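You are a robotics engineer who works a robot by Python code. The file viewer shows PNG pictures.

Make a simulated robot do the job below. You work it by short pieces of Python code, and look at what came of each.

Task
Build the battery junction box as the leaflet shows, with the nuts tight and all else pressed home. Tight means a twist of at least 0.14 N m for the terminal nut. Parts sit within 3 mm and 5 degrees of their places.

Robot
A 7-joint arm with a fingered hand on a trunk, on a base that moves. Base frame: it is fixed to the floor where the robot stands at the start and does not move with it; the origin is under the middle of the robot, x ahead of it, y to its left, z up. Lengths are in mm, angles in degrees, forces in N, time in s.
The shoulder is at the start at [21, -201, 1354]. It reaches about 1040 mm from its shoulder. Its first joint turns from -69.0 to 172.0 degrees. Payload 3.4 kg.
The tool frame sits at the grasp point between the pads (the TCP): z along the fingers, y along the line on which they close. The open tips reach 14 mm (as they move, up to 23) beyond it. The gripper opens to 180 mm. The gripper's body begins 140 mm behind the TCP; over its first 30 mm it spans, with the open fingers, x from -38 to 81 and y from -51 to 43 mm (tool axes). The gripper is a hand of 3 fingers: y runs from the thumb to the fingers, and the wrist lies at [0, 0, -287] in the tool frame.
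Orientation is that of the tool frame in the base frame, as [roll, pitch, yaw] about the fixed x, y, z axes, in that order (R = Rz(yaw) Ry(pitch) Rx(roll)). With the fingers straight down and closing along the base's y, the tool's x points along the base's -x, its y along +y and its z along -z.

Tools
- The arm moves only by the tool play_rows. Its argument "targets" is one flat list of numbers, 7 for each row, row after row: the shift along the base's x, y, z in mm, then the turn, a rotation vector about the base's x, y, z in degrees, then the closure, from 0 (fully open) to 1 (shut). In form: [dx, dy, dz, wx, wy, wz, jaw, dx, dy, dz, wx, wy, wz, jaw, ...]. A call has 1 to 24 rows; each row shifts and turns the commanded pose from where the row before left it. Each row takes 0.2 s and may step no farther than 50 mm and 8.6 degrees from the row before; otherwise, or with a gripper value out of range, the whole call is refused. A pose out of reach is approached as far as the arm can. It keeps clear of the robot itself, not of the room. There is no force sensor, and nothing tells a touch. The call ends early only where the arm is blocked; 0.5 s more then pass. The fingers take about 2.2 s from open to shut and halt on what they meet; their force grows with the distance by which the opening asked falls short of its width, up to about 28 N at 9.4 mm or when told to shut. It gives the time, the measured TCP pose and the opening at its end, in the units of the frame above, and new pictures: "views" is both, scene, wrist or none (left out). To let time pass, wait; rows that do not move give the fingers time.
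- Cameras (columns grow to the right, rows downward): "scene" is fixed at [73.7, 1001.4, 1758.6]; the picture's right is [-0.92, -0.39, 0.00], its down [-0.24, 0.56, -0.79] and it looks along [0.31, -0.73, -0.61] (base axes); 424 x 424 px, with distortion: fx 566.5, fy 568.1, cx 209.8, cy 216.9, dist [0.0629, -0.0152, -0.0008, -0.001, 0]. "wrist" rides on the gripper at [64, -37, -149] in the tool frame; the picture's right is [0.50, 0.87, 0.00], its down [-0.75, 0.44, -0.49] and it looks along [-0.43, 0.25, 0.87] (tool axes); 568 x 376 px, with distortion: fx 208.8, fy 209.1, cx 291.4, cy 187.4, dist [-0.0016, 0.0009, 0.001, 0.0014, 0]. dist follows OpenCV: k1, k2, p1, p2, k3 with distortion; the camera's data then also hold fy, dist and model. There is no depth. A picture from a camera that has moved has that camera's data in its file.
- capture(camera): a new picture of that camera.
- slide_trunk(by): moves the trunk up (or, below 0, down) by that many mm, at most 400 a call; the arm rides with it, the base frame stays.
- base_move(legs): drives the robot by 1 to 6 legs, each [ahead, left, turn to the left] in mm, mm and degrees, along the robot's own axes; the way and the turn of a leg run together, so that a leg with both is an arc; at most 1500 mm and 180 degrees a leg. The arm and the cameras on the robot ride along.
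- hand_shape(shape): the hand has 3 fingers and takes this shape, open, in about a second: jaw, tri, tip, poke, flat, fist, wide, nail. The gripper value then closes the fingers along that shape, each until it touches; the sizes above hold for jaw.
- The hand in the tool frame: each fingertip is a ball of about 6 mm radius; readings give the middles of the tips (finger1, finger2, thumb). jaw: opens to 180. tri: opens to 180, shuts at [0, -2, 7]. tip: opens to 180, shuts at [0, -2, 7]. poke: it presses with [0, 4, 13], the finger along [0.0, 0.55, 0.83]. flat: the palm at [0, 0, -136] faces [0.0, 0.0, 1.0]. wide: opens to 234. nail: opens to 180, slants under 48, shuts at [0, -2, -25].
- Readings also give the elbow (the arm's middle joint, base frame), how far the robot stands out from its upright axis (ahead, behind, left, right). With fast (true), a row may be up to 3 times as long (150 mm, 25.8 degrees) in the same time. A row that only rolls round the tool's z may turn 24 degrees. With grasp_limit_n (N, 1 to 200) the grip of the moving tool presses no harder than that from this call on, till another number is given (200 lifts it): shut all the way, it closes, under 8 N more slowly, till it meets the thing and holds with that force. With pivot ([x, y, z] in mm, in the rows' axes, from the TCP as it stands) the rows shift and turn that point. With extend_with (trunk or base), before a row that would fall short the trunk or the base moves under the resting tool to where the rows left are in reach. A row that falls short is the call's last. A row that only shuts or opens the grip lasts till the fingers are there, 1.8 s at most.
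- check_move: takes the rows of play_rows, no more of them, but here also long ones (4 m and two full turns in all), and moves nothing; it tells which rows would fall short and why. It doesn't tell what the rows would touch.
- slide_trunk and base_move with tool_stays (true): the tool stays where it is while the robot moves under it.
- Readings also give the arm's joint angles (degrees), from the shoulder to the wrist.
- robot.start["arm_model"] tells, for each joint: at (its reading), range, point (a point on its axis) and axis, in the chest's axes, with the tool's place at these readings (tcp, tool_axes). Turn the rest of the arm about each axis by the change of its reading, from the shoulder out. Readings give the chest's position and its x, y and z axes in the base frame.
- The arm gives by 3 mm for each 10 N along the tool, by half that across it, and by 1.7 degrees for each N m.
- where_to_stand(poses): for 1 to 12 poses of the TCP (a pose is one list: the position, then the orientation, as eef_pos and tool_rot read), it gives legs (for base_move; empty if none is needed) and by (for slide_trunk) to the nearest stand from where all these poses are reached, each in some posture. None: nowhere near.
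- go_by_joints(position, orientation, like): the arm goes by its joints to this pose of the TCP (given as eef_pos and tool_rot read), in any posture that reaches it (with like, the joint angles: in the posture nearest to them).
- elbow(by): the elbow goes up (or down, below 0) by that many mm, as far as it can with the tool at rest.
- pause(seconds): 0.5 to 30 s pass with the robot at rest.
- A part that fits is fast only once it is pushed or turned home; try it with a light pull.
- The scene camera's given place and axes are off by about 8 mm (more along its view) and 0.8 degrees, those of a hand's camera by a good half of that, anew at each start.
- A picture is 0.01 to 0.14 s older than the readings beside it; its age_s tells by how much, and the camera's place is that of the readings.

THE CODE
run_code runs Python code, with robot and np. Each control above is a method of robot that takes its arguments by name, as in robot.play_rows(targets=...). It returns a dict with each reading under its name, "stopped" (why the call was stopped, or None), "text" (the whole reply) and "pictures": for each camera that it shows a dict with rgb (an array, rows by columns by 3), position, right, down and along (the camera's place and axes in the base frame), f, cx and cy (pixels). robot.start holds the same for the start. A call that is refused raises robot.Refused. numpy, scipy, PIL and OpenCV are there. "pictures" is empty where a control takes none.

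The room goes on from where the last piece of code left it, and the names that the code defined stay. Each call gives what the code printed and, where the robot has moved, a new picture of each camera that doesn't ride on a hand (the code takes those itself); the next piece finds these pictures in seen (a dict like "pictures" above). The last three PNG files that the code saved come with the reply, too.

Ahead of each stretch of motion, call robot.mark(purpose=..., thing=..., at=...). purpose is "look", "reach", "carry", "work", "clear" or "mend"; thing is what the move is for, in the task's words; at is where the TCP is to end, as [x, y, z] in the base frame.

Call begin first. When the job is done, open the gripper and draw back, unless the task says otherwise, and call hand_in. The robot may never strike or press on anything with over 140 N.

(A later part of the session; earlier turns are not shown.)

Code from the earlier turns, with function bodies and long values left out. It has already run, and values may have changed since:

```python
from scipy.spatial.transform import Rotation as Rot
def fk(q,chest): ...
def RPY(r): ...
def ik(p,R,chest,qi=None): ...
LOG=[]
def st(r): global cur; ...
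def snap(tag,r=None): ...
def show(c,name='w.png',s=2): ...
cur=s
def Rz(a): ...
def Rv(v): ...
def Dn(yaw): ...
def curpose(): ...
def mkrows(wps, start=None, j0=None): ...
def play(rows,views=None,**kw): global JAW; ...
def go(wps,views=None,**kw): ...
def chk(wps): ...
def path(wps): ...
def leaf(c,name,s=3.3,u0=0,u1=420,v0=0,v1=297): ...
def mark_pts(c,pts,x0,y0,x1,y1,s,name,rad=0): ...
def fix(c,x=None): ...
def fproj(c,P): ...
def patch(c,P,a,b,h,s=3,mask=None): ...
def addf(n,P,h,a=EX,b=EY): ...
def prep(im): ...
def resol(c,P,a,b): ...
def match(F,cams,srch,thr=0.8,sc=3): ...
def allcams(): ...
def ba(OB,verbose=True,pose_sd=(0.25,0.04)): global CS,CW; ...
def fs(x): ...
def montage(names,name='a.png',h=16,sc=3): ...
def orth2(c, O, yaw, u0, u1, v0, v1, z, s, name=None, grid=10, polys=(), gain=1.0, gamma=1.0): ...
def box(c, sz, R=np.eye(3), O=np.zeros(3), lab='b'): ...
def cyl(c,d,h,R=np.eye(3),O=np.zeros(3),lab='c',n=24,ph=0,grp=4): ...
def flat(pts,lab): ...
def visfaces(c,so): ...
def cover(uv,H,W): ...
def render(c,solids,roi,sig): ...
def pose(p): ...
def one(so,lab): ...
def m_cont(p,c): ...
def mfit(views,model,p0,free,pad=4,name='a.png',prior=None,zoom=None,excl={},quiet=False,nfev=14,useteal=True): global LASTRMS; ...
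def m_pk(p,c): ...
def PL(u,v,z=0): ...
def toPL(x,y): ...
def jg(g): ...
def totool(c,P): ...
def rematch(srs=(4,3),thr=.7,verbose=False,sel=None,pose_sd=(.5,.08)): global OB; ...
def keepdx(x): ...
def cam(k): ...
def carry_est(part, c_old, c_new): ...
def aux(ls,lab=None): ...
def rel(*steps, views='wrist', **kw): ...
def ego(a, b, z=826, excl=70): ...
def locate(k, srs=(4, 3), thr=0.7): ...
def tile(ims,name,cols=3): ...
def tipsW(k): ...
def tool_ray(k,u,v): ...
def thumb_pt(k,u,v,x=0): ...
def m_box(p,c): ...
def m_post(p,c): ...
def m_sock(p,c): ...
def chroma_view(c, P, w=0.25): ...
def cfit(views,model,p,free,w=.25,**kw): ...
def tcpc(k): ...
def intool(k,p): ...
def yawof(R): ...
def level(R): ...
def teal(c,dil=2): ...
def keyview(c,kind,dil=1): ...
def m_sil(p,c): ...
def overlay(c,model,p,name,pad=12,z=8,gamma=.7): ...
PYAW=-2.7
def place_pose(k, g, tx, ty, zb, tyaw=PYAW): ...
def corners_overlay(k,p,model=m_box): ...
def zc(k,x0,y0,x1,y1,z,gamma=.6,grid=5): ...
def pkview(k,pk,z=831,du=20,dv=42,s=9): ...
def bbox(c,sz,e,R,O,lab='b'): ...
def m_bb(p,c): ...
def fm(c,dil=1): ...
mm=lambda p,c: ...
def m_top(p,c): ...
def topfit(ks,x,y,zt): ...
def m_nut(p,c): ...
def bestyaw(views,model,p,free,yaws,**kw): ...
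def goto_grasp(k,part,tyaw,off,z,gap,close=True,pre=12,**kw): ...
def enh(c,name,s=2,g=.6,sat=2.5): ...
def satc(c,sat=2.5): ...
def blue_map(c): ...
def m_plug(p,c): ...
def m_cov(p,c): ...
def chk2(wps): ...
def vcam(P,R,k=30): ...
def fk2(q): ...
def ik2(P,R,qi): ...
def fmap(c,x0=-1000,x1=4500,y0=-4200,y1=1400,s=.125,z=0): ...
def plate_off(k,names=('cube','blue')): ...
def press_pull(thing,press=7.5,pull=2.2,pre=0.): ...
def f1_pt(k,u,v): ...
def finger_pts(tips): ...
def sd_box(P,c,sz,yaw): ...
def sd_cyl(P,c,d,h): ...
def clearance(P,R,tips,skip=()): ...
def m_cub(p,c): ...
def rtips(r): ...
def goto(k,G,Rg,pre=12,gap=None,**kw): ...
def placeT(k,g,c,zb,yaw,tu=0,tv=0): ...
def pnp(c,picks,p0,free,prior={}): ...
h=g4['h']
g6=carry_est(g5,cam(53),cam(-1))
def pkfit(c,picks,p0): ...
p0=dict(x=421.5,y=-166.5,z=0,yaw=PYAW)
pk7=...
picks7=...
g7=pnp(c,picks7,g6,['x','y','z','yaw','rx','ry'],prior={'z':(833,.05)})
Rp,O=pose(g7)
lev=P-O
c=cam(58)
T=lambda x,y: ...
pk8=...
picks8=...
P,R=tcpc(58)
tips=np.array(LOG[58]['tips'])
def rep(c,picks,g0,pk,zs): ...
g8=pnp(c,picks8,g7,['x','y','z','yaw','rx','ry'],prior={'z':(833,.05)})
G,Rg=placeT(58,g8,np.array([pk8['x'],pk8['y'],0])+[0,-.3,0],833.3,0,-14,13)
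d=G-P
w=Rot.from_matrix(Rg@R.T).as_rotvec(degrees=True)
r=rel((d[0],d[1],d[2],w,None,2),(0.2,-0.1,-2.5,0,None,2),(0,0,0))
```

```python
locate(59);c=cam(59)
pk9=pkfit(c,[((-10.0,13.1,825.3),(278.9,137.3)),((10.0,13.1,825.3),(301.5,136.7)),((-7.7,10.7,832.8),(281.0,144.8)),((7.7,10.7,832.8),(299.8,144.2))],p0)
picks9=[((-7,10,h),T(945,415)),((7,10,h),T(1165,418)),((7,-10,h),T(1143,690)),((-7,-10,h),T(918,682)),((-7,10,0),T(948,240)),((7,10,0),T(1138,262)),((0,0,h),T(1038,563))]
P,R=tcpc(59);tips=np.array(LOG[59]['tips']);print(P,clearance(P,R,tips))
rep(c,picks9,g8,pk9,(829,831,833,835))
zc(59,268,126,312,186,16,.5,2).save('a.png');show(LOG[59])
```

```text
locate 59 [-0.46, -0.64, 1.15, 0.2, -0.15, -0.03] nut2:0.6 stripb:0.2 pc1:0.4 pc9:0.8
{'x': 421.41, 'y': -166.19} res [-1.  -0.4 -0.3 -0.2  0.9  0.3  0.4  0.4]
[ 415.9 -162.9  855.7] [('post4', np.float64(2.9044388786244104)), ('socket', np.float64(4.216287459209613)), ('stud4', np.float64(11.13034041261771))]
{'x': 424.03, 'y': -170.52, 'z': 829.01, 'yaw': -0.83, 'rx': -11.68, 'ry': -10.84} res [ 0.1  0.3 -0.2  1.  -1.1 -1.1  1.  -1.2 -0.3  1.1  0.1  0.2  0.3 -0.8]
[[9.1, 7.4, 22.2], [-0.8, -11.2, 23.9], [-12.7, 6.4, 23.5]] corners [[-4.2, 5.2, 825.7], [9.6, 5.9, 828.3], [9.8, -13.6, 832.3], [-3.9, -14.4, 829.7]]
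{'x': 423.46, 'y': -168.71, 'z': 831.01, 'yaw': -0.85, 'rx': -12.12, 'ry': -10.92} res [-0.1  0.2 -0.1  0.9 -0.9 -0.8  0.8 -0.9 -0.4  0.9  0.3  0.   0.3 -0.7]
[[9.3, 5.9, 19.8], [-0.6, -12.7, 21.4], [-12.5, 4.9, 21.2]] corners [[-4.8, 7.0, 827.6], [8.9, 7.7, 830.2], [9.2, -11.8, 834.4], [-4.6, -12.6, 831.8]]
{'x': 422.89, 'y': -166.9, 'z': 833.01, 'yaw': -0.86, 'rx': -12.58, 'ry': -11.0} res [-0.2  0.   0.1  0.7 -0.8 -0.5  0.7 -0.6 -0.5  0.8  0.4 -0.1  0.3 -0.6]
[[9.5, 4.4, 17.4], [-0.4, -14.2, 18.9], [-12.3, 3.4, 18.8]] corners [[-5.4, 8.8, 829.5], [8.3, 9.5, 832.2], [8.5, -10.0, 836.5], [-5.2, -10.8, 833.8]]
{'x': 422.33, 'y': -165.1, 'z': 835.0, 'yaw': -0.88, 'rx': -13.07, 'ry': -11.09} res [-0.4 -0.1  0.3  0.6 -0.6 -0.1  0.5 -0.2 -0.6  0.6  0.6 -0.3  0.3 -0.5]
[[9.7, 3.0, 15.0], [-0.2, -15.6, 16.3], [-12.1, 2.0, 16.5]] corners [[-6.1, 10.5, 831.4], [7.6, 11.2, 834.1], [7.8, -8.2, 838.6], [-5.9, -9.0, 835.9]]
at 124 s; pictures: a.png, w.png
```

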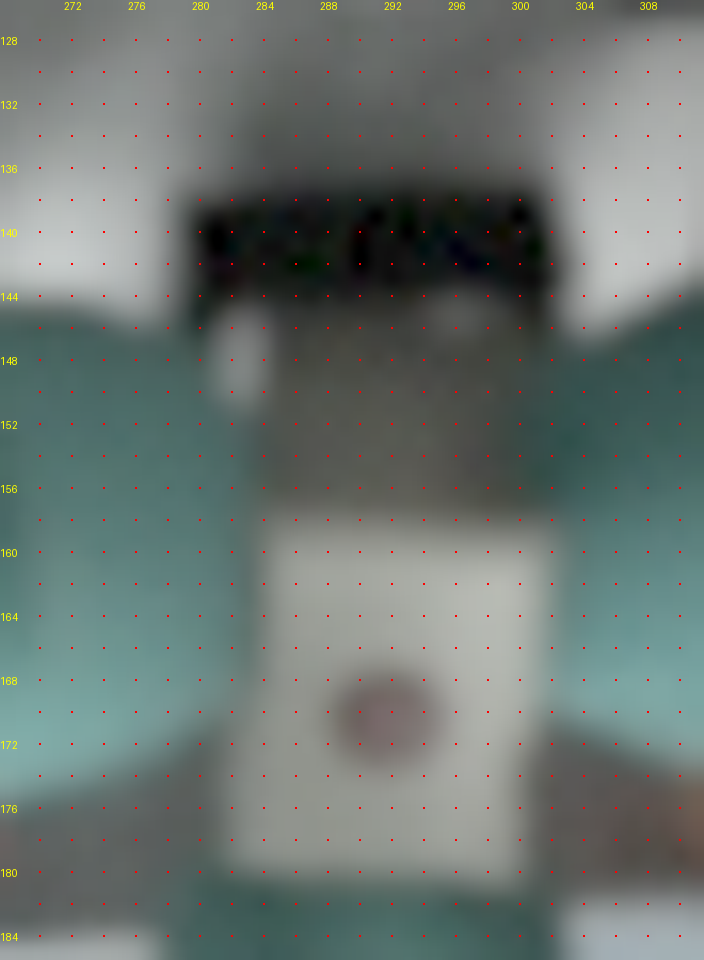

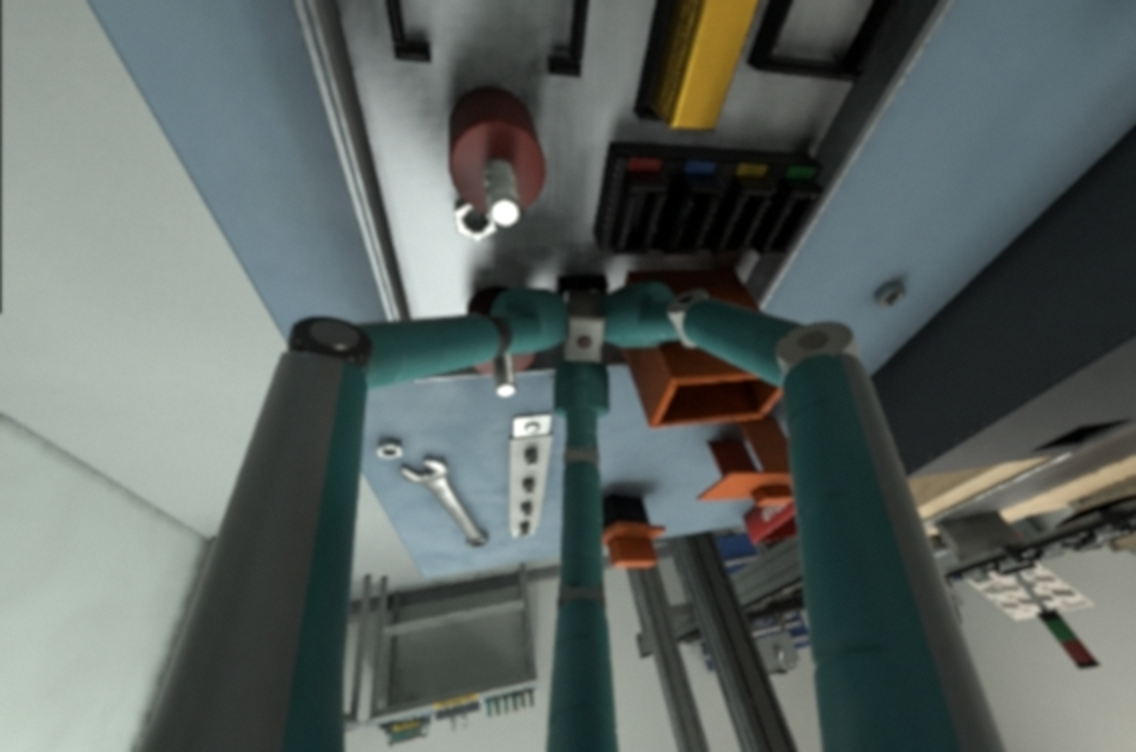

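```python
robot.mark(purpose='carry',thing='white cube',at=[416.5,-162.,857.])
w=np.array([-.5,4.,-1.]);lev=np.array([-1.5,1.5,6.]);d=Rv(w)@lev-lev+[-.5,.5,1.0];print(d)
r=rel((d[0],d[1],d[2],w,None,2),(0,0,-1.8,0,None,2),(0,0,0));snap('cube sunk 3',r);ego(-2,-1)
tile([zc(k,262,124,318,184,12,.45,0) for k in (59,60)],'a.png',2)
```

```text
[-0.1  0.6  1.1]
t 125.5 pos [415.6, -162.0, 856.7] rot [162.2, 15.2, 60.3] gap 16.3 stop None q [37.2, 66.4, -64.9, 135.3, 41.2, -102.7, 91.5]
   tips [[11.1, 7.9, 6.0], [-10.0, 7.1, 6.9], [0.0, -11.2, 6.2]]
pic 60 cube sunk 3 [393.5 -39.  967.6]
ego 59->60 TCP shift [1.26, 0.32, 0.03] turn [-0.41, 4.01, -0.98] n 127 med 0.47
at 126 s; pictures: scene, a.png
```

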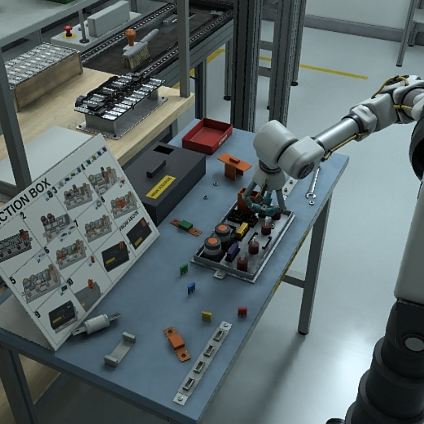

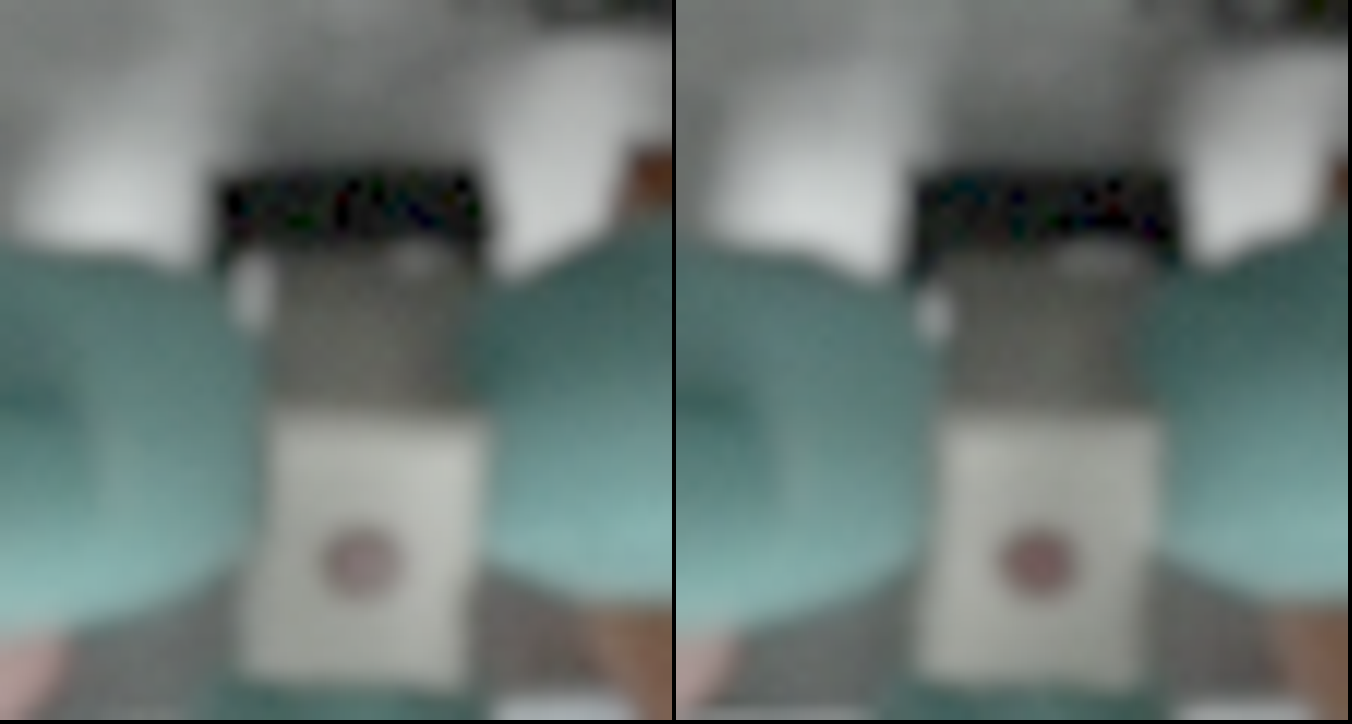

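```python
robot.mark(purpose='carry',thing='white cube',at=[415.6,-162.,855.5])
r=rel((0,0.2,-1.5,0,None,1),(0,0,0,0,jg(21),2),(0,0,0),(0,0,0));snap('cube released',r);ego(-2,-1)
tile([zc(k,262,124,318,184,12,.45,0) for k in (60,61)],'a.png',2)
```

```text
t 126.6 pos [414.9, -161.2, 852.4] rot [162.5, 15.2, 60.5] gap 21.4 stop None q [36.9, 66.3, -65.1, 135.0, 41.1, -102.3, 91.5]
   tips [[13.8, 10.1, 5.9], [-12.1, 8.0, 6.9], [-0.3, -13.2, 6.0]]
pic 61 cube released [393.8 -38.1 962.3]
ego 60->61 TCP shift [-1.15, 0.48, -4.88] turn [0.04, 0.36, -0.03] n 115 med 0.24
at 127 s; pictures: scene, a.png
```

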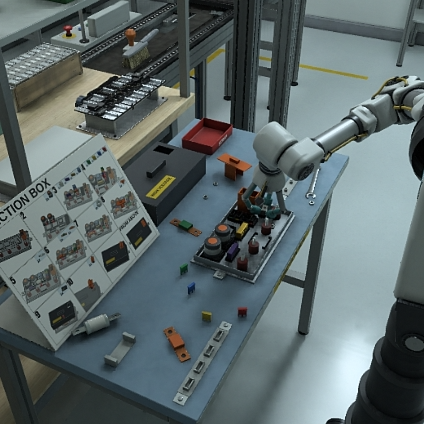

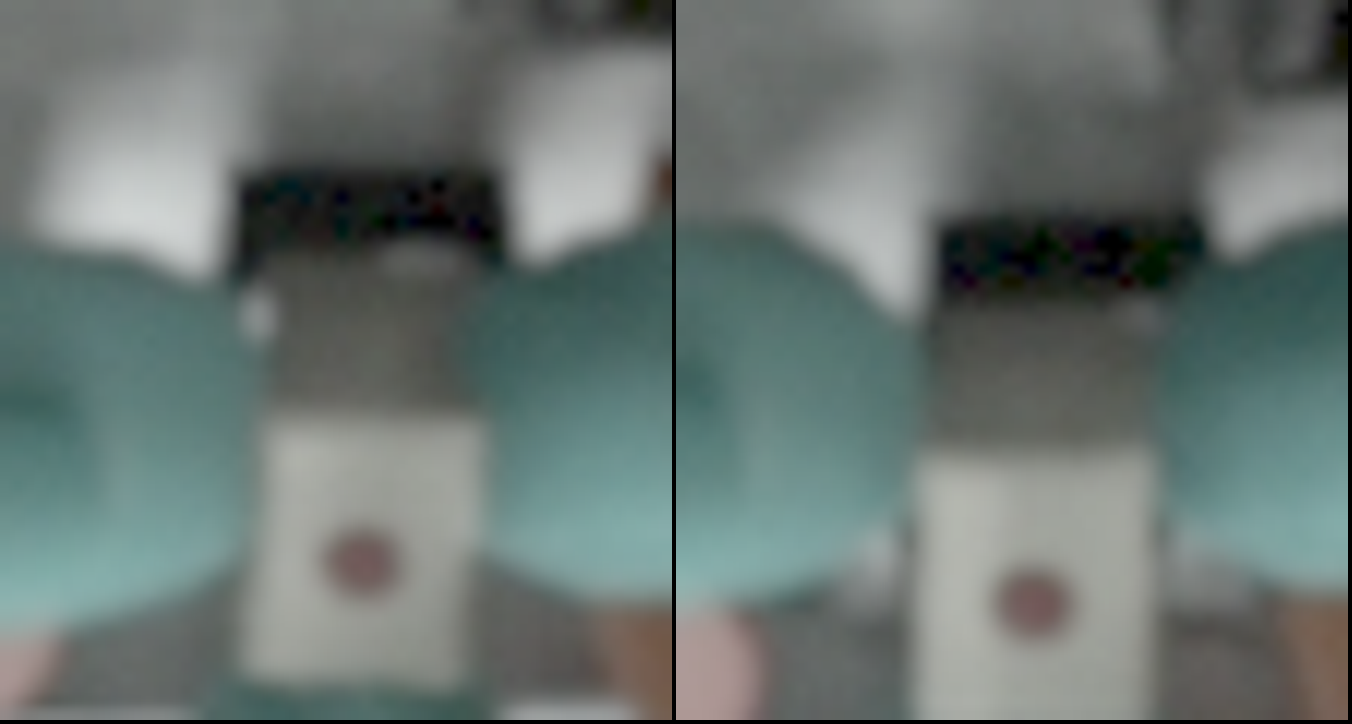

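```python
locate(61);c=cam(61)
zc(61,266,132,314,196,15,.5,2).save('a.png');show(LOG[61])
```

```text
locate 61 [0.2, -0.15, 0.06, 0.23, -0.07, 0.01] nut2:0.5 nut1:0.5 pc1:0.4 pc9:0.7
at 127 s; pictures: a.png, w.png
```

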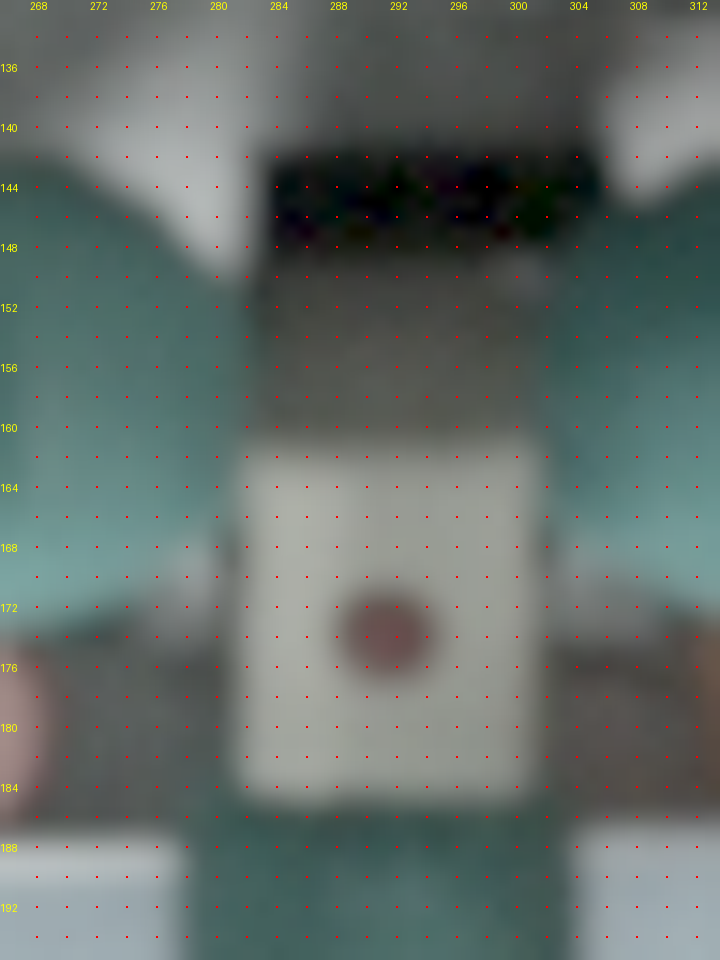

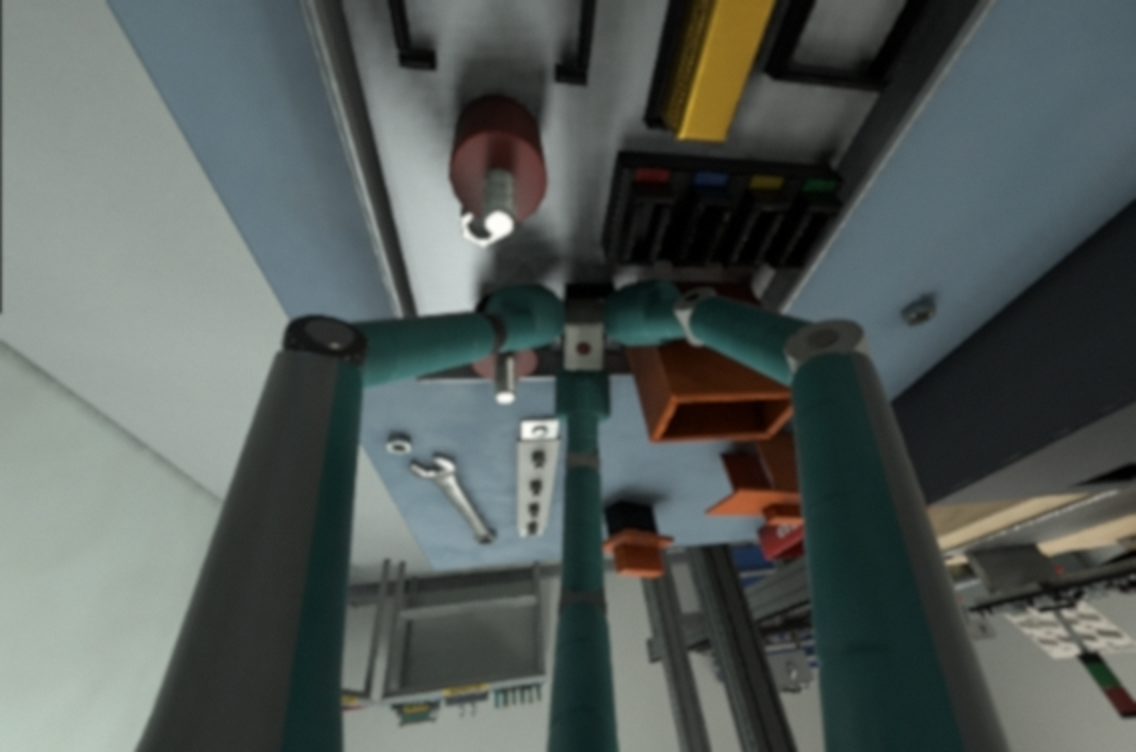

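```python
pkA=pkfit(c,[((-10.0,13.1,825.3),(282.7,141.2)),((10.0,13.1,825.3),(305.8,140.9)),((-7.7,10.7,832.8),(285.0,149.2)),((7.7,10.7,832.8),(303.8,148.9))],p0)
picksA=[((-7,10,h),(281.9,161.5)),((7,10,h),(301.1,161.4)),((7,-10,h),(300.6,184.6)),((-7,-10,h),(281.7,184.8)),((-7,10,0),(283.2,148.8)),((7,10,0),(300.3,150.8)),((0,0,h),(291.2,173.8))]
P,R=tcpc(61);tips=np.array(LOG[61]['tips']);print(P,clearance(P,R,tips))
rep(c,picksA,g8,pkA,(831,833,835,837))
print(pk7['x'],pk7['y'],pk8['x'],pk8['y'],pk9['x'],pk9['y'])
# earlier views of the pocket, for its true size
cand=[k for k in range(len(LOG)) if (lambda uv:20<uv[0]<548 and 15<uv[1]<360)(fproj(cam(k),np.array([[421.5,-166.5,830.]]))[0]) and np.linalg.norm(cam(k)['position']-[421.5,-166.5,830])<260]
print([(k,LOG[k]['tag'],int(np.linalg.norm(cam(k)['position']-[421.5,-166.5,830]))) for k in cand])
```

```text
{'x': 421.47, 'y': -166.23} res [-0.8 -0.5  0.1  0.1  0.4 -0.   0.4  0.4]
[ 415.  -160.7  851.8] [('post4', np.float64(2.101354857767979)), ('socket', np.float64(3.0889902344019715)), ('stud4', np.float64(10.60135485776798))]
{'x': 420.53, 'y': -170.01, 'z': 831.01, 'yaw': 1.9, 'rx': -18.66, 'ry': -8.34} res [ 0.3  0.  -0.2  0.5 -0.8 -0.   0.6 -0.6  0.2  0.9 -0.2 -0.7  0.1 -0.4]
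[[13.4, 9.2, 16.7], [-0.9, -12.6, 17.1], [-13.8, 8.0, 17.1]] corners [[-8.2, 4.9, 826.8], [5.6, 6.4, 828.8], [6.7, -12.6, 835.2], [-7.1, -14.0, 833.2]]
{'x': 420.15, 'y': -168.17, 'z': 833.0, 'yaw': 1.89, 'rx': -19.19, 'ry': -8.38} res [ 0.1 -0.2 -0.   0.3 -0.7  0.3  0.4 -0.2  0.1  0.8 -0.1 -0.8  0.1 -0.3]
[[13.4, 7.9, 14.3], [-0.9, -13.8, 14.4], [-13.8, 6.8, 14.7]] corners [[-8.6, 6.7, 828.7], [5.1, 8.2, 830.7], [6.2, -10.7, 837.3], [-7.6, -12.2, 835.3]]
{'x': 419.76, 'y': -166.34, 'z': 835.0, 'yaw': 1.88, 'rx': -19.74, 'ry': -8.42} res [-0.1 -0.4  0.2  0.1 -0.5  0.7  0.3  0.1 -0.   0.7  0.1 -0.9  0.1 -0.2]
[[13.4, 6.7, 11.8], [-0.9, -15.0, 11.8], [-13.8, 5.6, 12.2]] corners [[-9.1, 8.5, 830.6], [4.7, 9.9, 832.6], [5.7, -8.9, 839.4], [-8.1, -10.3, 837.4]]
{'x': 419.38, 'y': -164.53, 'z': 836.99, 'yaw': 1.87, 'rx': -20.32, 'ry': -8.46} res [-0.2 -0.6  0.3 -0.1 -0.3  1.   0.1  0.4 -0.2  0.6  0.2 -1.   0.1 -0.1]
[[13.4, 5.6, 9.4], [-1.0, -16.1, 9.1], [-13.8, 4.4, 9.8]] corners [[-9.5, 10.2, 832.5], [4.2, 11.7, 834.5], [5.2, -7.0, 841.5], [-8.6, -8.5, 839.4]]
420.58615686347997 -165.77498928470175 420.99414360232805 -166.17456112919908 421.4073962303846 -166.18649775371853
[(15, 'contA over pocket', 242), (16, 'contA in', 225), (21, 'yel over pocket', 191), (22, 'yel at rim', 182), (23, 'yel in', 177), (24, 'yel in2', 177), (25, 'yel level', 168), (26, 'yel in3', 167), (27, 'yel press', 163), (28, 'yel press2', 163), (29, 'yel pull', 163), (51, 'cube over pocket', 191), (52, 'cube at rim', 187), (53, 'cube leaned', 186), (54, 'cube foot in', 183), (55, 'cube deeper', 184), (56, 'cube unloaded', 184), (57, 'cube leaned more', 184), (58, 'cube sunk', 183), (59, 'cube sunk 2', 183), (60, 'cube sunk 3', 183), (61, 'cube released', 180)]
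at 127 s; pictures: none, as the robot has not moved
```

```python
robot.mark(purpose='mend',thing='white cube',at=[415.3,-161.2,857.])
r=rel((0.3,0,4.8,0,jg(18),2),(0,0,0,0,jg(11),2),(0,0,0),(0,0,0),grasp_limit_n=7);snap('cube regripped',r);ego(-2,-1);locate(-1)
zc(-1,266,126,314,190,15,.5,2).save('a.png')
```

```text
t 128.5 pos [416.8, -159.0, 859.2] rot [162.5, 15.2, 60.5] gap 16.2 stop None q [37.3, 66.2, -64.8, 135.5, 41.6, -103.0, 91.6]
   tips [[10.6, 6.2, 7.3], [-9.2, 5.0, 6.0], [-0.3, -13.2, 6.0]]
pic 62 cube regripped [393.8 -36.9 967.4]
ego 61->62 TCP shift [0.37, 1.6, 5.64] turn [-0.66, -0.09, 0.06] n 108 med 0.19
locate 62 [0.54, -0.35, 0.18, 0.23, -0.16, 0.04] nut2:0.7 nut1:0.8 stripb:0.1 pc1:0.4 pc9:0.6
at 129 s; pictures: scene, a.png
```

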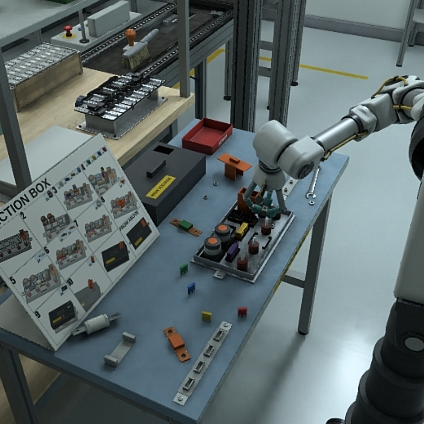

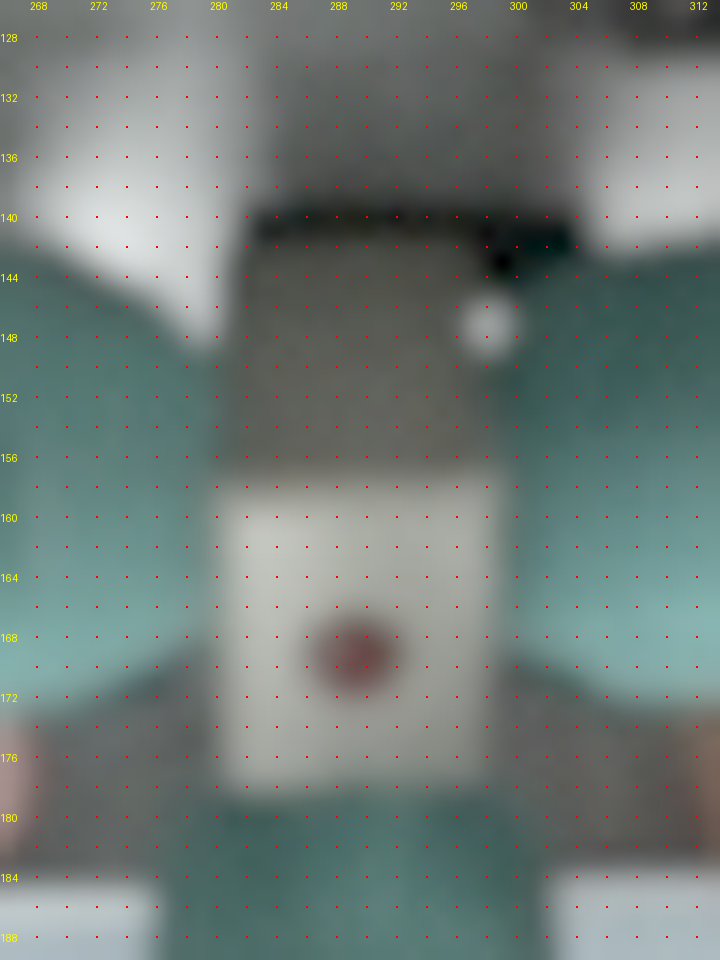

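```python
print(len(LOG), cur['eef_pos'], cur['tool_rot'])
c=cam(62)
pkB=dict(pkA);
for nm,q in (('foot',[(-10,13.1,825.3),(10,13.1,825.3)]),('rim',[(-10,13.1,832.8),(10,13.1,832.8),(-7.7,10.7,832.8),(7.7,10.7,832.8)])):
    print(nm,fproj(c,np.array(q)@Rz(PYAW).T+[pkA['x'],pkA['y'],0]).round(1).tolist())
pkB=pkfit(c,[((-10.0,13.1,825.3),(281.8,139.2)),((10.0,13.1,825.3),(304.3,139.2))],p0)
picksB=[((-7,10,h),(280.4,158.0)),((7,10,h),(298.8,157.7)),((7,-10,h),(298.1,177.8)),((-7,-10,h),(280.7,178.3)),((-7,10,0),(281.5,142.3)),((7,10,0),(297.0,142.3)),((0,0,h),(289.2,169.2))]
P,R=tcpc(62);tips=np.array(LOG[62]['tips']);print(P,clearance(P,R,tips))
rep(c,picksB,g8,pkB,(831,833,835,837))
```

```text
63 [416.8, -159.0, 859.2] [162.5, 15.2, 60.5]
foot [[280.7, 138.3], [304.2, 138.6]]
rim [[281.6, 144.2], [305.7, 144.4], [284.2, 146.5], [302.5, 146.6]]
{'x': 422.03, 'y': -167.07} res [-0.4 -0.1  0.4  0.2]
[ 417.  -158.5  858.4] [('post4', np.float64(5.357172267309839)), ('socket', np.float64(5.6416954684021645)), ('stud4', np.float64(13.639868217008157))]
{'x': 419.17, 'y': -163.54, 'z': 831.0, 'yaw': 3.01, 'rx': -8.89, 'ry': -6.49} res [-0.3 -0.   0.1  0.2 -0.1  0.6  0.1  0.1 -0.8 -0.   0.7 -0.1  0.3 -0.6]
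[[11.9, 5.3, 19.5], [1.1, -10.7, 24.3], [-10.3, 5.6, 20.5]] corners [[-10.8, 12.5, 828.7], [3.0, 14.0, 830.2], [4.8, -5.7, 833.3], [-9.0, -7.2, 831.8]]
{'x': 418.82, 'y': -161.78, 'z': 832.99, 'yaw': 3.01, 'rx': -9.37, 'ry': -6.53} res [-0.4 -0.2  0.2  0.1  0.1  0.9 -0.   0.5 -0.9 -0.2  0.8 -0.2  0.3 -0.5]
[[12.0, 3.7, 17.3], [1.1, -12.3, 22.0], [-10.3, 4.0, 18.3]] corners [[-11.3, 14.2, 830.6], [2.6, 15.7, 832.2], [4.3, -3.9, 835.4], [-9.5, -5.4, 833.8]]
{'x': 418.47, 'y': -160.03, 'z': 834.99, 'yaw': 3.01, 'rx': -9.88, 'ry': -6.57} res [-0.6 -0.3  0.4 -0.1  0.3  1.3 -0.2  0.8 -1.  -0.4  1.  -0.4  0.3 -0.4]
[[12.0, 2.1, 15.0], [1.1, -13.9, 19.6], [-10.3, 2.5, 16.1]] corners [[-11.7, 15.9, 832.5], [2.1, 17.4, 834.1], [3.9, -2.2, 837.5], [-9.9, -3.7, 835.9]]
{'x': 418.13, 'y': -158.3, 'z': 836.98, 'yaw': 3.01, 'rx': -10.41, 'ry': -6.62} res [-0.8 -0.5  0.6 -0.3  0.4  1.6 -0.3  1.2 -1.1 -0.5  1.1 -0.6  0.3 -0.3]
[[12.0, 0.6, 12.7], [1.1, -15.4, 17.2], [-10.3, 1.0, 13.8]] corners [[-12.1, 17.6, 834.4], [1.7, 19.1, 836.0], [3.5, -0.4, 839.6], [-10.3, -2.0, 838.0]]
at 129 s; pictures: none, as the robot has not moved
```

```python
gB=pnp(c,picksB,g8,['x','y','z','yaw','rx','ry'],prior={'z':(834.6,.05)})
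PC=np.array([421.7,-166.6,0])
for k in (57,58,59,60,61):
    Pk,Rk=tcpc(k);print(k,Pk.round(1),[(n,round(d,1)) for n,d in clearance(Pk,Rk,np.array(LOG[60 if k<61 else 61]['tips']))])
for yw in (0,3):
 for tu,tv in ((-8,10),(-10,12),(-12,12),(-10,16),(-12,16),(-14,16),(-12,20),(-14,20)):
    G,Rg=placeT(62,gB,PC+[.3,-.5,0],832,yw,tu,tv);print(yw,tu,tv,G.round(1),Rot.from_matrix(Rg).as_euler('xyz',degrees=True).round(1),[(n,round(d,1)) for n,d in clearance(G,Rg,tips)])
```

```text
{'x': 418.54, 'y': -160.38, 'z': 834.59, 'yaw': 3.01, 'rx': -9.77, 'ry': -6.57} res [-0.6 -0.3  0.4 -0.1  0.2  1.2 -0.2  0.8 -1.  -0.4  0.9 -0.4  0.3 -0.4]
57 [ 416.4 -162.1  856.3] [('socket', np.float64(2.6)), ('post4', np.float64(4.4)), ('stud4', np.float64(12.8))]
58 [ 417.3 -163.7  856.2] [('socket', np.float64(2.3)), ('post4', np.float64(2.9)), ('stud4', np.float64(11.0))]
59 [ 415.9 -162.9  855.7] [('post4', np.float64(2.0)), ('socket', np.float64(4.2)), ('stud4', np.float64(10.4))]
60 [ 415.6 -162.   856.7] [('post4', np.float64(2.6)), ('socket', np.float64(4.1)), ('stud4', np.float64(11.0))]
61 [ 415.  -160.7  851.8] [('post4', np.float64(2.1)), ('socket', np.float64(3.1)), ('stud4', np.float64(10.6))]
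0 -8 10 [ 420.  -164.9  855.7] [161.3  14.5  54.5] [('socket', np.float64(-1.8)), ('post4', np.float64(4.5)), ('stud4', np.float64(12.9))]
0 -10 12 [ 419.3 -164.1  855.6] [158.5  15.   53.8] [('socket', np.float64(-0.3)), ('post4', np.float64(4.4)), ('stud4', np.float64(12.9))]
0 -12 12 [ 418.4 -164.   855.4] [156.7  14.   53.6] [('socket', np.float64(0.8)), ('post4', np.float64(3.9)), ('stud4', np.float64(12.4))]
0 -10 16 [ 419.4 -162.4  855.3] [156.1  18.3  52.8] [('socket', np.float64(0.4)), ('post4', np.float64(5.4)), ('stud4', np.float64(13.9))]
0 -12 16 [ 418.5 -162.4  855.2] [154.4  17.2  52.5] [('socket', np.float64(1.4)), ('post4', np.float64(4.9)), ('stud4', np.float64(13.4))]
0 -14 16 [ 417.7 -162.4  855. ] [152.7  16.1  52.3] [('socket', np.float64(2.4)), ('post4', np.float64(4.4)), ('stud4', np.float64(12.9))]
0 -12 20 [ 418.6 -160.8  854.8] [151.9  20.4  51.3] [('socket', np.float64(1.9)), ('post4', np.float64(5.8)), ('stud3', np.float64(13.0))]
0 -14 20 [ 417.8 -160.8  854.7] [150.2  19.3  51.1] [('socket', np.float64(2.8)), ('post4', np.float64(5.3)), ('floor', np.float64(13.4))]
3 -8 10 [ 420.2 -164.9  855.7] [161.6  15.1  57.5] [('socket', np.float64(-0.8)), ('post4', np.float64(3.8)), ('stud4', np.float64(12.1))]
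3 -10 12 [ 419.4 -164.   855.6] [158.7  15.8  56.7] [('socket', np.float64(0.5)), ('post4', np.float64(3.6)), ('stud4', np.float64(12.1))]
3 -12 12 [ 418.5 -164.   855.4] [156.9  14.8  56.5] [('socket', np.float64(1.6)), ('post4', np.float64(3.1)), ('stud4', np.float64(11.6))]
3 -10 16 [ 419.5 -162.4  855.3] [156.5  19.2  55.7] [('socket', np.float64(1.2)), ('post4', np.float64(4.7)), ('stud4', np.float64(13.2))]
3 -12 16 [ 418.6 -162.3  855.2] [154.8  18.2  55.4] [('socket', np.float64(2.1)), ('post4', np.float64(4.2)), ('stud4', np.float64(12.7))]
3 -14 16 [ 417.8 -162.3  855. ] [153.   17.2  55.2] [('socket', np.float64(3.1)), ('post4', np.float64(3.7)), ('stud4', np.float64(12.2))]
3 -12 20 [ 418.7 -160.7  854.8] [152.5  21.5  54.3] [('socket', np.float64(2.6)), ('post4', np.float64(5.1)), ('stud4', np.float64(13.6))]
3 -14 20 [ 417.9 -160.7  854.7] [150.7  20.5  54. ] [('socket', np.float64(3.5)), ('post4', np.float64(4.6)), ('stud4', np.float64(13.1))]
at 129 s; pictures: none, as the robot has not moved
```

```python
G,Rg=placeT(62,gB,PC+[.3,-.5,0],839,1.5,-14,17)
robot.mark(purpose='mend',thing='white cube',at=[float(v) for v in G])
d=G-P-[0,-1.0,-.8];w=Rot.from_matrix(Rg@R.T).as_rotvec(degrees=True);print(d,w)
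r=rel((0,0,3.5,0,None,1),(d[0],d[1],d[2]-3.5,w,None,3),(0,0,0));snap('cube over pocket 2',r);locate(-1)
gC=carry_est(gB,cam(62),cam(-1));print({k:round(float(v),1) for k,v in gC.items()},tcpc(-1)[0],G)
zc(-1,266,124,314,188,15,.5,2).save('a.png')
```

```text
[ 0.8 -2.4  4.4] [-7.5 -7.1 -4. ]
t 129.9 pos [416.0, -163.2, 861.8] rot [152.0, 17.7, 53.0] gap 15.4 stop None q [35.7, 62.1, -69.3, 136.2, 28.9, -110.8, 99.5]
   tips [[10.9, 5.4, 6.5], [-9.2, 5.0, 6.0], [0.0, -13.9, 6.5]]
pic 63 cube over pocket 2 [391.8 -24.7 950.5]
locate 63 [-0.39, -1.0, -1.39, 0.07, -0.03, 0.04] nut2:0.1 nut1:0.3
{'x': 420.5, 'y': -165.1, 'z': 839.0, 'yaw': 0.7, 'a': 14.0, 'b': 20.0, 'h': 22.5, 'e': 0.8, 'rx': -17.8, 'ry': -13.1} [ 415.6 -161.4  861.4] [ 417.8 -161.9  862. ]
at 130 s; pictures: scene, a.png
```

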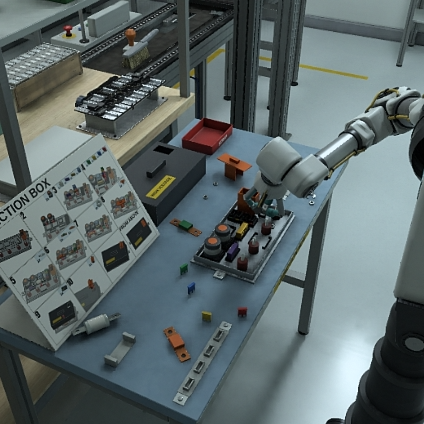

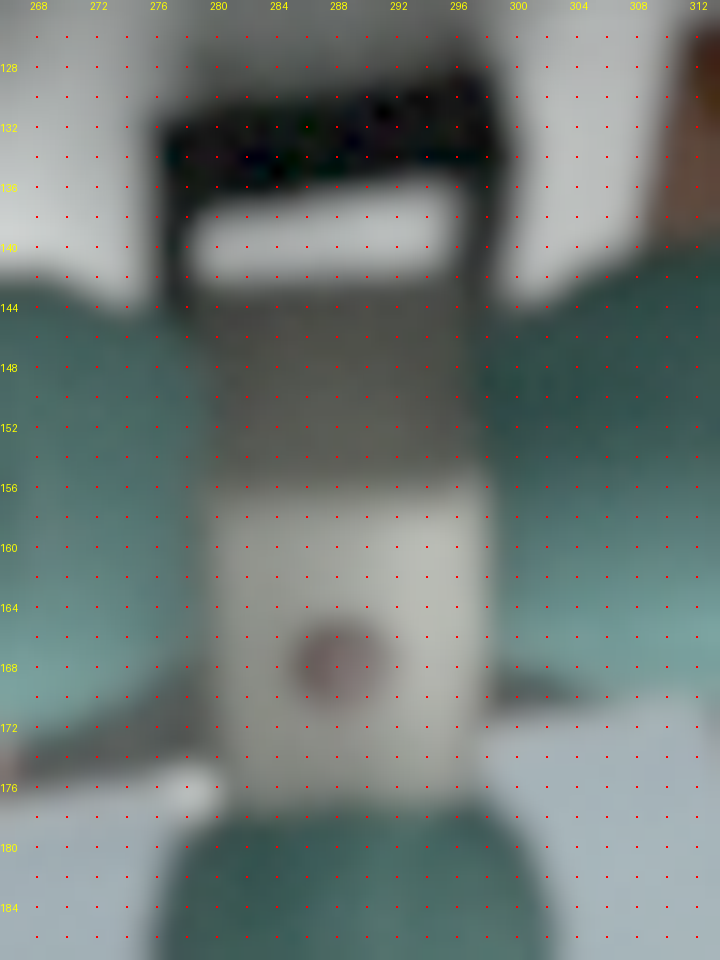

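```python
c=cam(63)
pkC=pkfit(c,[((-10.0,13.1,825.3),(275.8,130.6)),((10.0,13.1,825.3),(298.6,127.8)),((-7.7,10.7,832.8),(279.0,138.2)),((7.7,10.7,832.8),(295.9,135.9))],p0)
picksC=[((-7,10,h),(279.7,157.0)),((7,10,h),(298.1,156.2)),((7,-10,h),(297.6,176.9)),((-7,-10,h),(280.4,177.6)),((-7,10,0),(279.8,142.2)),((7,10,0),(295.6,141.3)),((0,0,h),(288.2,167.7))]
P,R=tcpc(63);tips=np.array(LOG[63]['tips']);print(P,clearance(P,R,tips))
rep(c,picksC,gC,pkC,(837,838,839,840))
```

```text
{'x': 420.67, 'y': -164.59} res [-1.4 -0.3 -0.3 -0.5  0.1  0.6  1.8  0.4]
[ 415.6 -161.4  861.4] [('post4', np.float64(3.278596914278917)), ('socket', np.float64(5.899477438965744)), ('stud4', np.float64(11.601759282978762))]
{'x': 419.83, 'y': -166.72, 'z': 836.99, 'yaw': -1.1, 'rx': -18.94, 'ry': -11.6} res [-0.6 -0.3  0.1 -0.1  0.2  0.7 -0.2  0.6 -0.7 -0.4  0.6  0.   0.7 -0.1]
[[11.2, 2.3, 17.9], [0.5, -14.4, 21.2], [-10.9, 2.7, 17.0]] corners [[-7.5, 6.9, 832.4], [6.2, 7.7, 835.1], [6.0, -11.2, 841.6], [-7.7, -12.1, 838.8]]
{'x': 419.6, 'y': -165.56, 'z': 837.99, 'yaw': -1.1, 'rx': -19.28, 'ry': -11.65} res [-0.7 -0.4  0.2 -0.2  0.3  0.9 -0.3  0.8 -0.8 -0.5  0.7 -0.1  0.7 -0. ]
[[11.2, 1.4, 16.5], [0.5, -15.3, 19.7], [-10.9, 1.8, 15.7]] corners [[-7.8, 8.0, 833.3], [5.9, 8.8, 836.1], [5.7, -10.0, 842.7], [-7.9, -10.9, 839.9]]
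{'x': 419.36, 'y': -164.41, 'z': 838.99, 'yaw': -1.09, 'rx': -19.63, 'ry': -11.7} res [-0.8 -0.5  0.3 -0.3  0.4  1.1 -0.3  1.  -0.8 -0.6  0.8 -0.2  0.7  0. ]
[[11.3, 0.6, 15.2], [0.6, -16.2, 18.3], [-10.9, 1.0, 14.3]] corners [[-8.1, 9.1, 834.3], [5.6, 10.0, 837.0], [5.4, -8.9, 843.7], [-8.2, -9.7, 840.9]]
{'x': 419.13, 'y': -163.27, 'z': 839.98, 'yaw': -1.09, 'rx': -20.0, 'ry': -11.75} res [-0.9 -0.6  0.4 -0.4  0.5  1.4 -0.4  1.2 -0.9 -0.6  0.9 -0.2  0.7  0.1]
[[11.3, -0.3, 13.8], [0.6, -17.0, 16.8], [-10.9, 0.2, 13.0]] corners [[-8.4, 10.2, 835.2], [5.3, 11.1, 838.0], [5.2, -7.7, 844.8], [-8.5, -8.6, 842.0]]
at 130 s; pictures: none, as the robot has not moved
```

```python
gC=pnp(c,picksC,gC,['x','y','z','yaw','rx','ry'],prior={'z':(838.3,.05)})
G,Rg=placeT(63,gC,np.array([pkC['x'],pkC['y'],0])+[.0,-.7,0],837.8,1.0,-12.5,15.5)
print(clearance(G-[0,0,4],Rg,tips))
robot.mark(purpose='mend',thing='white cube',at=[float(v) for v in G-[0,0,4]])
d=G-P;w=Rot.from_matrix(Rg@R.T).as_rotvec(degrees=True);print(d,w)
r=rel((d[0],d[1],d[2],w,None,2),(0.1,0,-3.8,0,None,2),(0,0,0));snap('cube foot in 2',r);ego(-2,-1);locate(-1)
tile([zc(k,262,122,318,184,12,.45,0) for k in (63,64)],'a.png',2)
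```

```text
{'x': 419.53, 'y': -165.22, 'z': 838.29, 'yaw': -1.1, 'rx': -19.39, 'ry': -11.66} res [-0.7 -0.4  0.2 -0.2  0.3  1.  -0.3  0.9 -0.8 -0.5  0.8 -0.1  0.7 -0. ]
[('post4', np.float64(3.126621964240221)), ('socket', np.float64(4.404846079480788)), ('stud4', np.float64(11.626621964240222))]
[ 0.9 -1.5 -0.3] [ 3.6 -0.6 -0.1]
t 131.0 pos [417.6, -164.7, 857.9] rot [153.7, 14.6, 53.5] gap 15.4 stop None q [35.2, 65.0, -68.6, 136.5, 30.6, -105.3, 99.9]
   tips [[10.4, 4.0, 7.1], [-9.4, 4.2, 6.0], [0.0, -13.9, 6.5]]
pic 64 cube foot in 2 [392.7 -31.4 956. ]
ego 63->64 TCP shift [1.29, -1.84, -2.23] turn [3.06, -0.56, -0.1] n 125 med 0.41
locate 64 [-0.93, -0.99, -0.14, 0.06, -0.07, 0.09] nut2:0.1 nut1:0.3
at 131 s; pictures: scene, a.png
```

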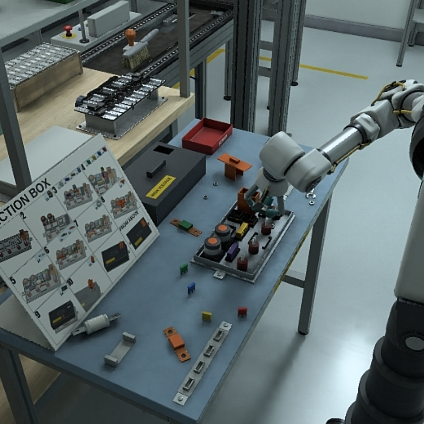

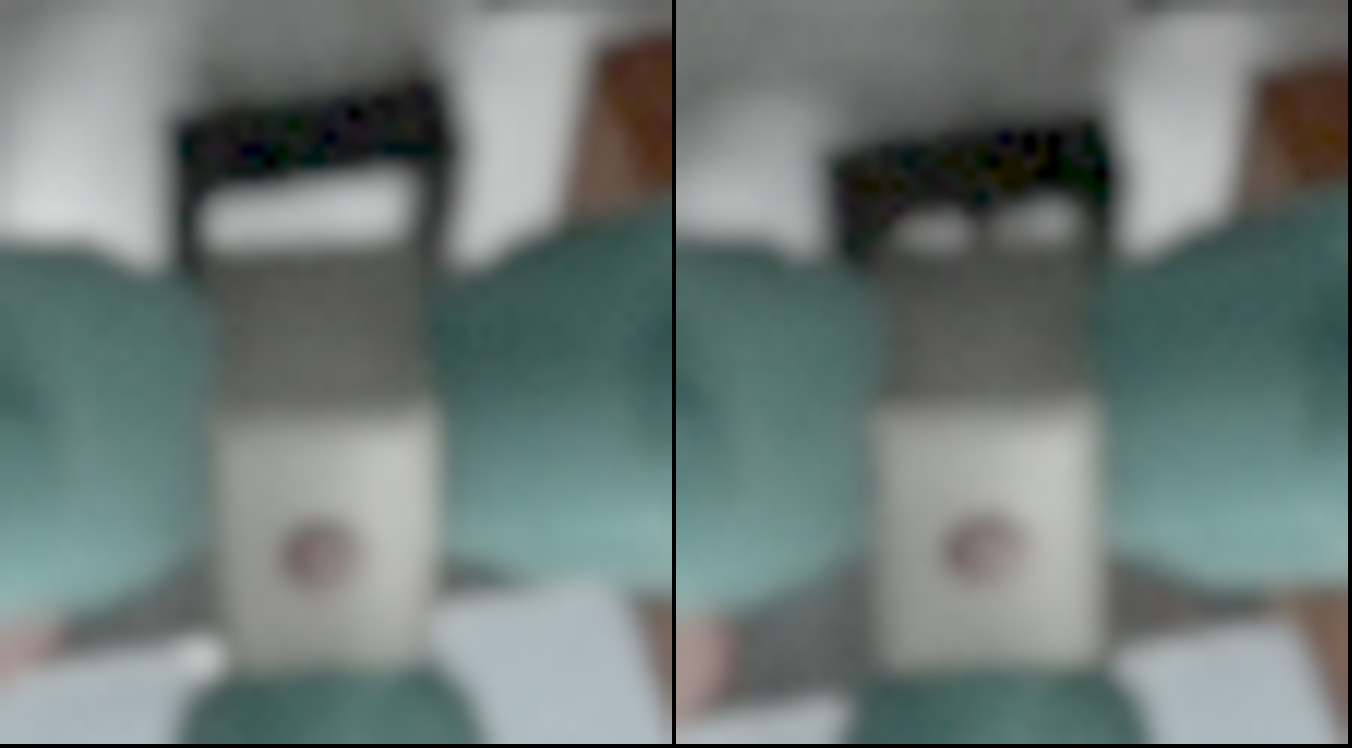

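```python
c=cam(64);T=lambda x,y:((x-676)/12+261.5,y/12+121.5)
pkD=pkfit(c,[((-10.0,13.1,825.3),T(830,150)),((10.0,13.1,825.3),T(1103,118)),((-7.7,10.7,832.8),T(868,228)),((7.7,10.7,832.8),T(1085,200))],p0)
picksD=[((-7,10,h),T(878,415)),((7,10,h),T(1098,402)),((7,-10,h),T(1102,660)),((-7,-10,h),T(885,668)),((-7,10,0),T(885,247)),((7,10,0),T(1080,233)),((0,0,h),T(983,550))]
P,R=tcpc(64);tips=np.array(LOG[64]['tips']);print(P,clearance(P,R,tips))
gD=carry_est(gC,cam(63),c);print({k:round(float(v),1) for k,v in gD.items()})
rep(c,picksD,gD,pkD,(833,834,835,836))
zc(64,266,124,310,160,18,.5,2).save('a.png')
```

```text
{'x': 421.06, 'y': -165.44} res [-1.3 -0.6 -0.  -1.2  0.4  1.2  1.   0.8]
[ 416.7 -163.9  856.8] [('post4', np.float64(2.5853671118260584)), ('socket', np.float64(5.000715305956969)), ('stud4', np.float64(11.08536711182606))]
{'x': 421.4, 'y': -166.0, 'z': 835.1, 'yaw': 0.1, 'a': 14.0, 'b': 20.0, 'h': 22.5, 'e': 0.8, 'rx': -16.1, 'ry': -12.1}
{'x': 421.45, 'y': -168.04, 'z': 833.0, 'yaw': -0.8, 'rx': -16.99, 'ry': -13.21} res [-0.6 -0.3  0.1  0.2 -0.2  0.6  0.3  0.5 -0.5 -0.5  0.3  0.2  0.6 -0.5]
[[9.8, 2.4, 16.4], [-0.4, -14.2, 20.1], [-10.9, 2.9, 16.6]] corners [[-6.3, 6.5, 828.5], [7.3, 7.5, 831.7], [7.3, -11.7, 837.5], [-6.3, -12.6, 834.3]]
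{'x': 421.22, 'y': -167.01, 'z': 833.99, 'yaw': -0.8, 'rx': -17.3, 'ry': -13.24} res [-0.7 -0.4  0.2  0.1 -0.1  0.8  0.3  0.6 -0.5 -0.5  0.4  0.1  0.6 -0.4]
[[9.7, 1.6, 15.1], [-0.4, -15.0, 18.7], [-11.0, 2.1, 15.4]] corners [[-6.5, 7.5, 829.5], [7.1, 8.5, 832.6], [7.0, -10.6, 838.5], [-6.6, -11.6, 835.4]]
{'x': 421.0, 'y': -165.98, 'z': 834.99, 'yaw': -0.8, 'rx': -17.6, 'ry': -13.28} res [-0.8 -0.5  0.2  0.   0.   0.9  0.2  0.8 -0.6 -0.6  0.5  0.   0.6 -0.4]
[[9.7, 0.9, 13.8], [-0.5, -15.8, 17.4], [-11.0, 1.4, 14.1]] corners [[-6.8, 8.5, 830.4], [6.8, 9.5, 833.6], [6.7, -9.6, 839.6], [-6.9, -10.6, 836.4]]
{'x': 420.77, 'y': -164.96, 'z': 835.99, 'yaw': -0.8, 'rx': -17.92, 'ry': -13.32} res [-0.9 -0.6  0.3 -0.1  0.1  1.1  0.1  1.  -0.7 -0.7  0.6 -0.   0.6 -0.3]
[[9.7, 0.1, 12.5], [-0.5, -16.5, 16.0], [-11.0, 0.7, 12.8]] corners [[-7.1, 9.5, 831.4], [6.5, 10.5, 834.5], [6.4, -8.6, 840.6], [-7.2, -9.5, 837.5]]
at 131 s; pictures: a.png
```

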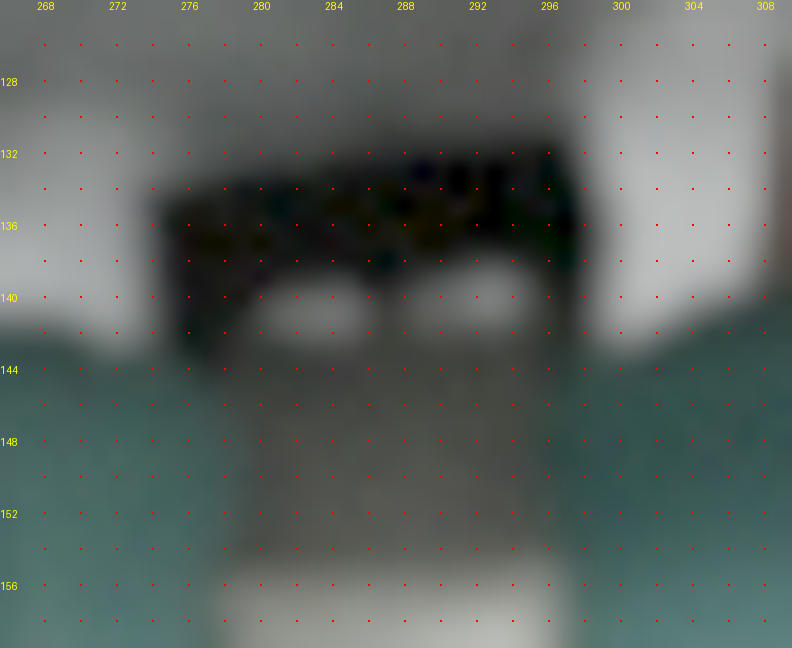

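```python
robot.mark(purpose='mend',thing='white cube',at=[417.5,-163.,856.])
r=rel((0.1,1.5,0,0,None,1),(0.2,0.1,-2.0,0,None,2),(0,0,0));snap('cube foot in 3',r);ego(-2,-1)
tile([zc(k,262,122,318,184,12,.45,0) for k in (64,65)],'a.png',2)
```

```text
t 131.9 pos [417.1, -163.6, 857.6] rot [153.6, 14.6, 53.5] gap 14.7 stop None q [35.3, 64.7, -68.7, 136.3, 30.5, -105.5, 99.9]
   tips [[10.3, 4.8, 7.1], [-10.1, 3.7, 6.5], [0.0, -13.9, 6.5]]
pic 65 cube foot in 3 [391.9 -30.8 954.9]
ego 64->65 TCP shift [0.18, 0.98, -0.62] turn [-0.1, -0.02, -0.01] n 113 med 0.11
at 132 s; pictures: scene, a.png
```

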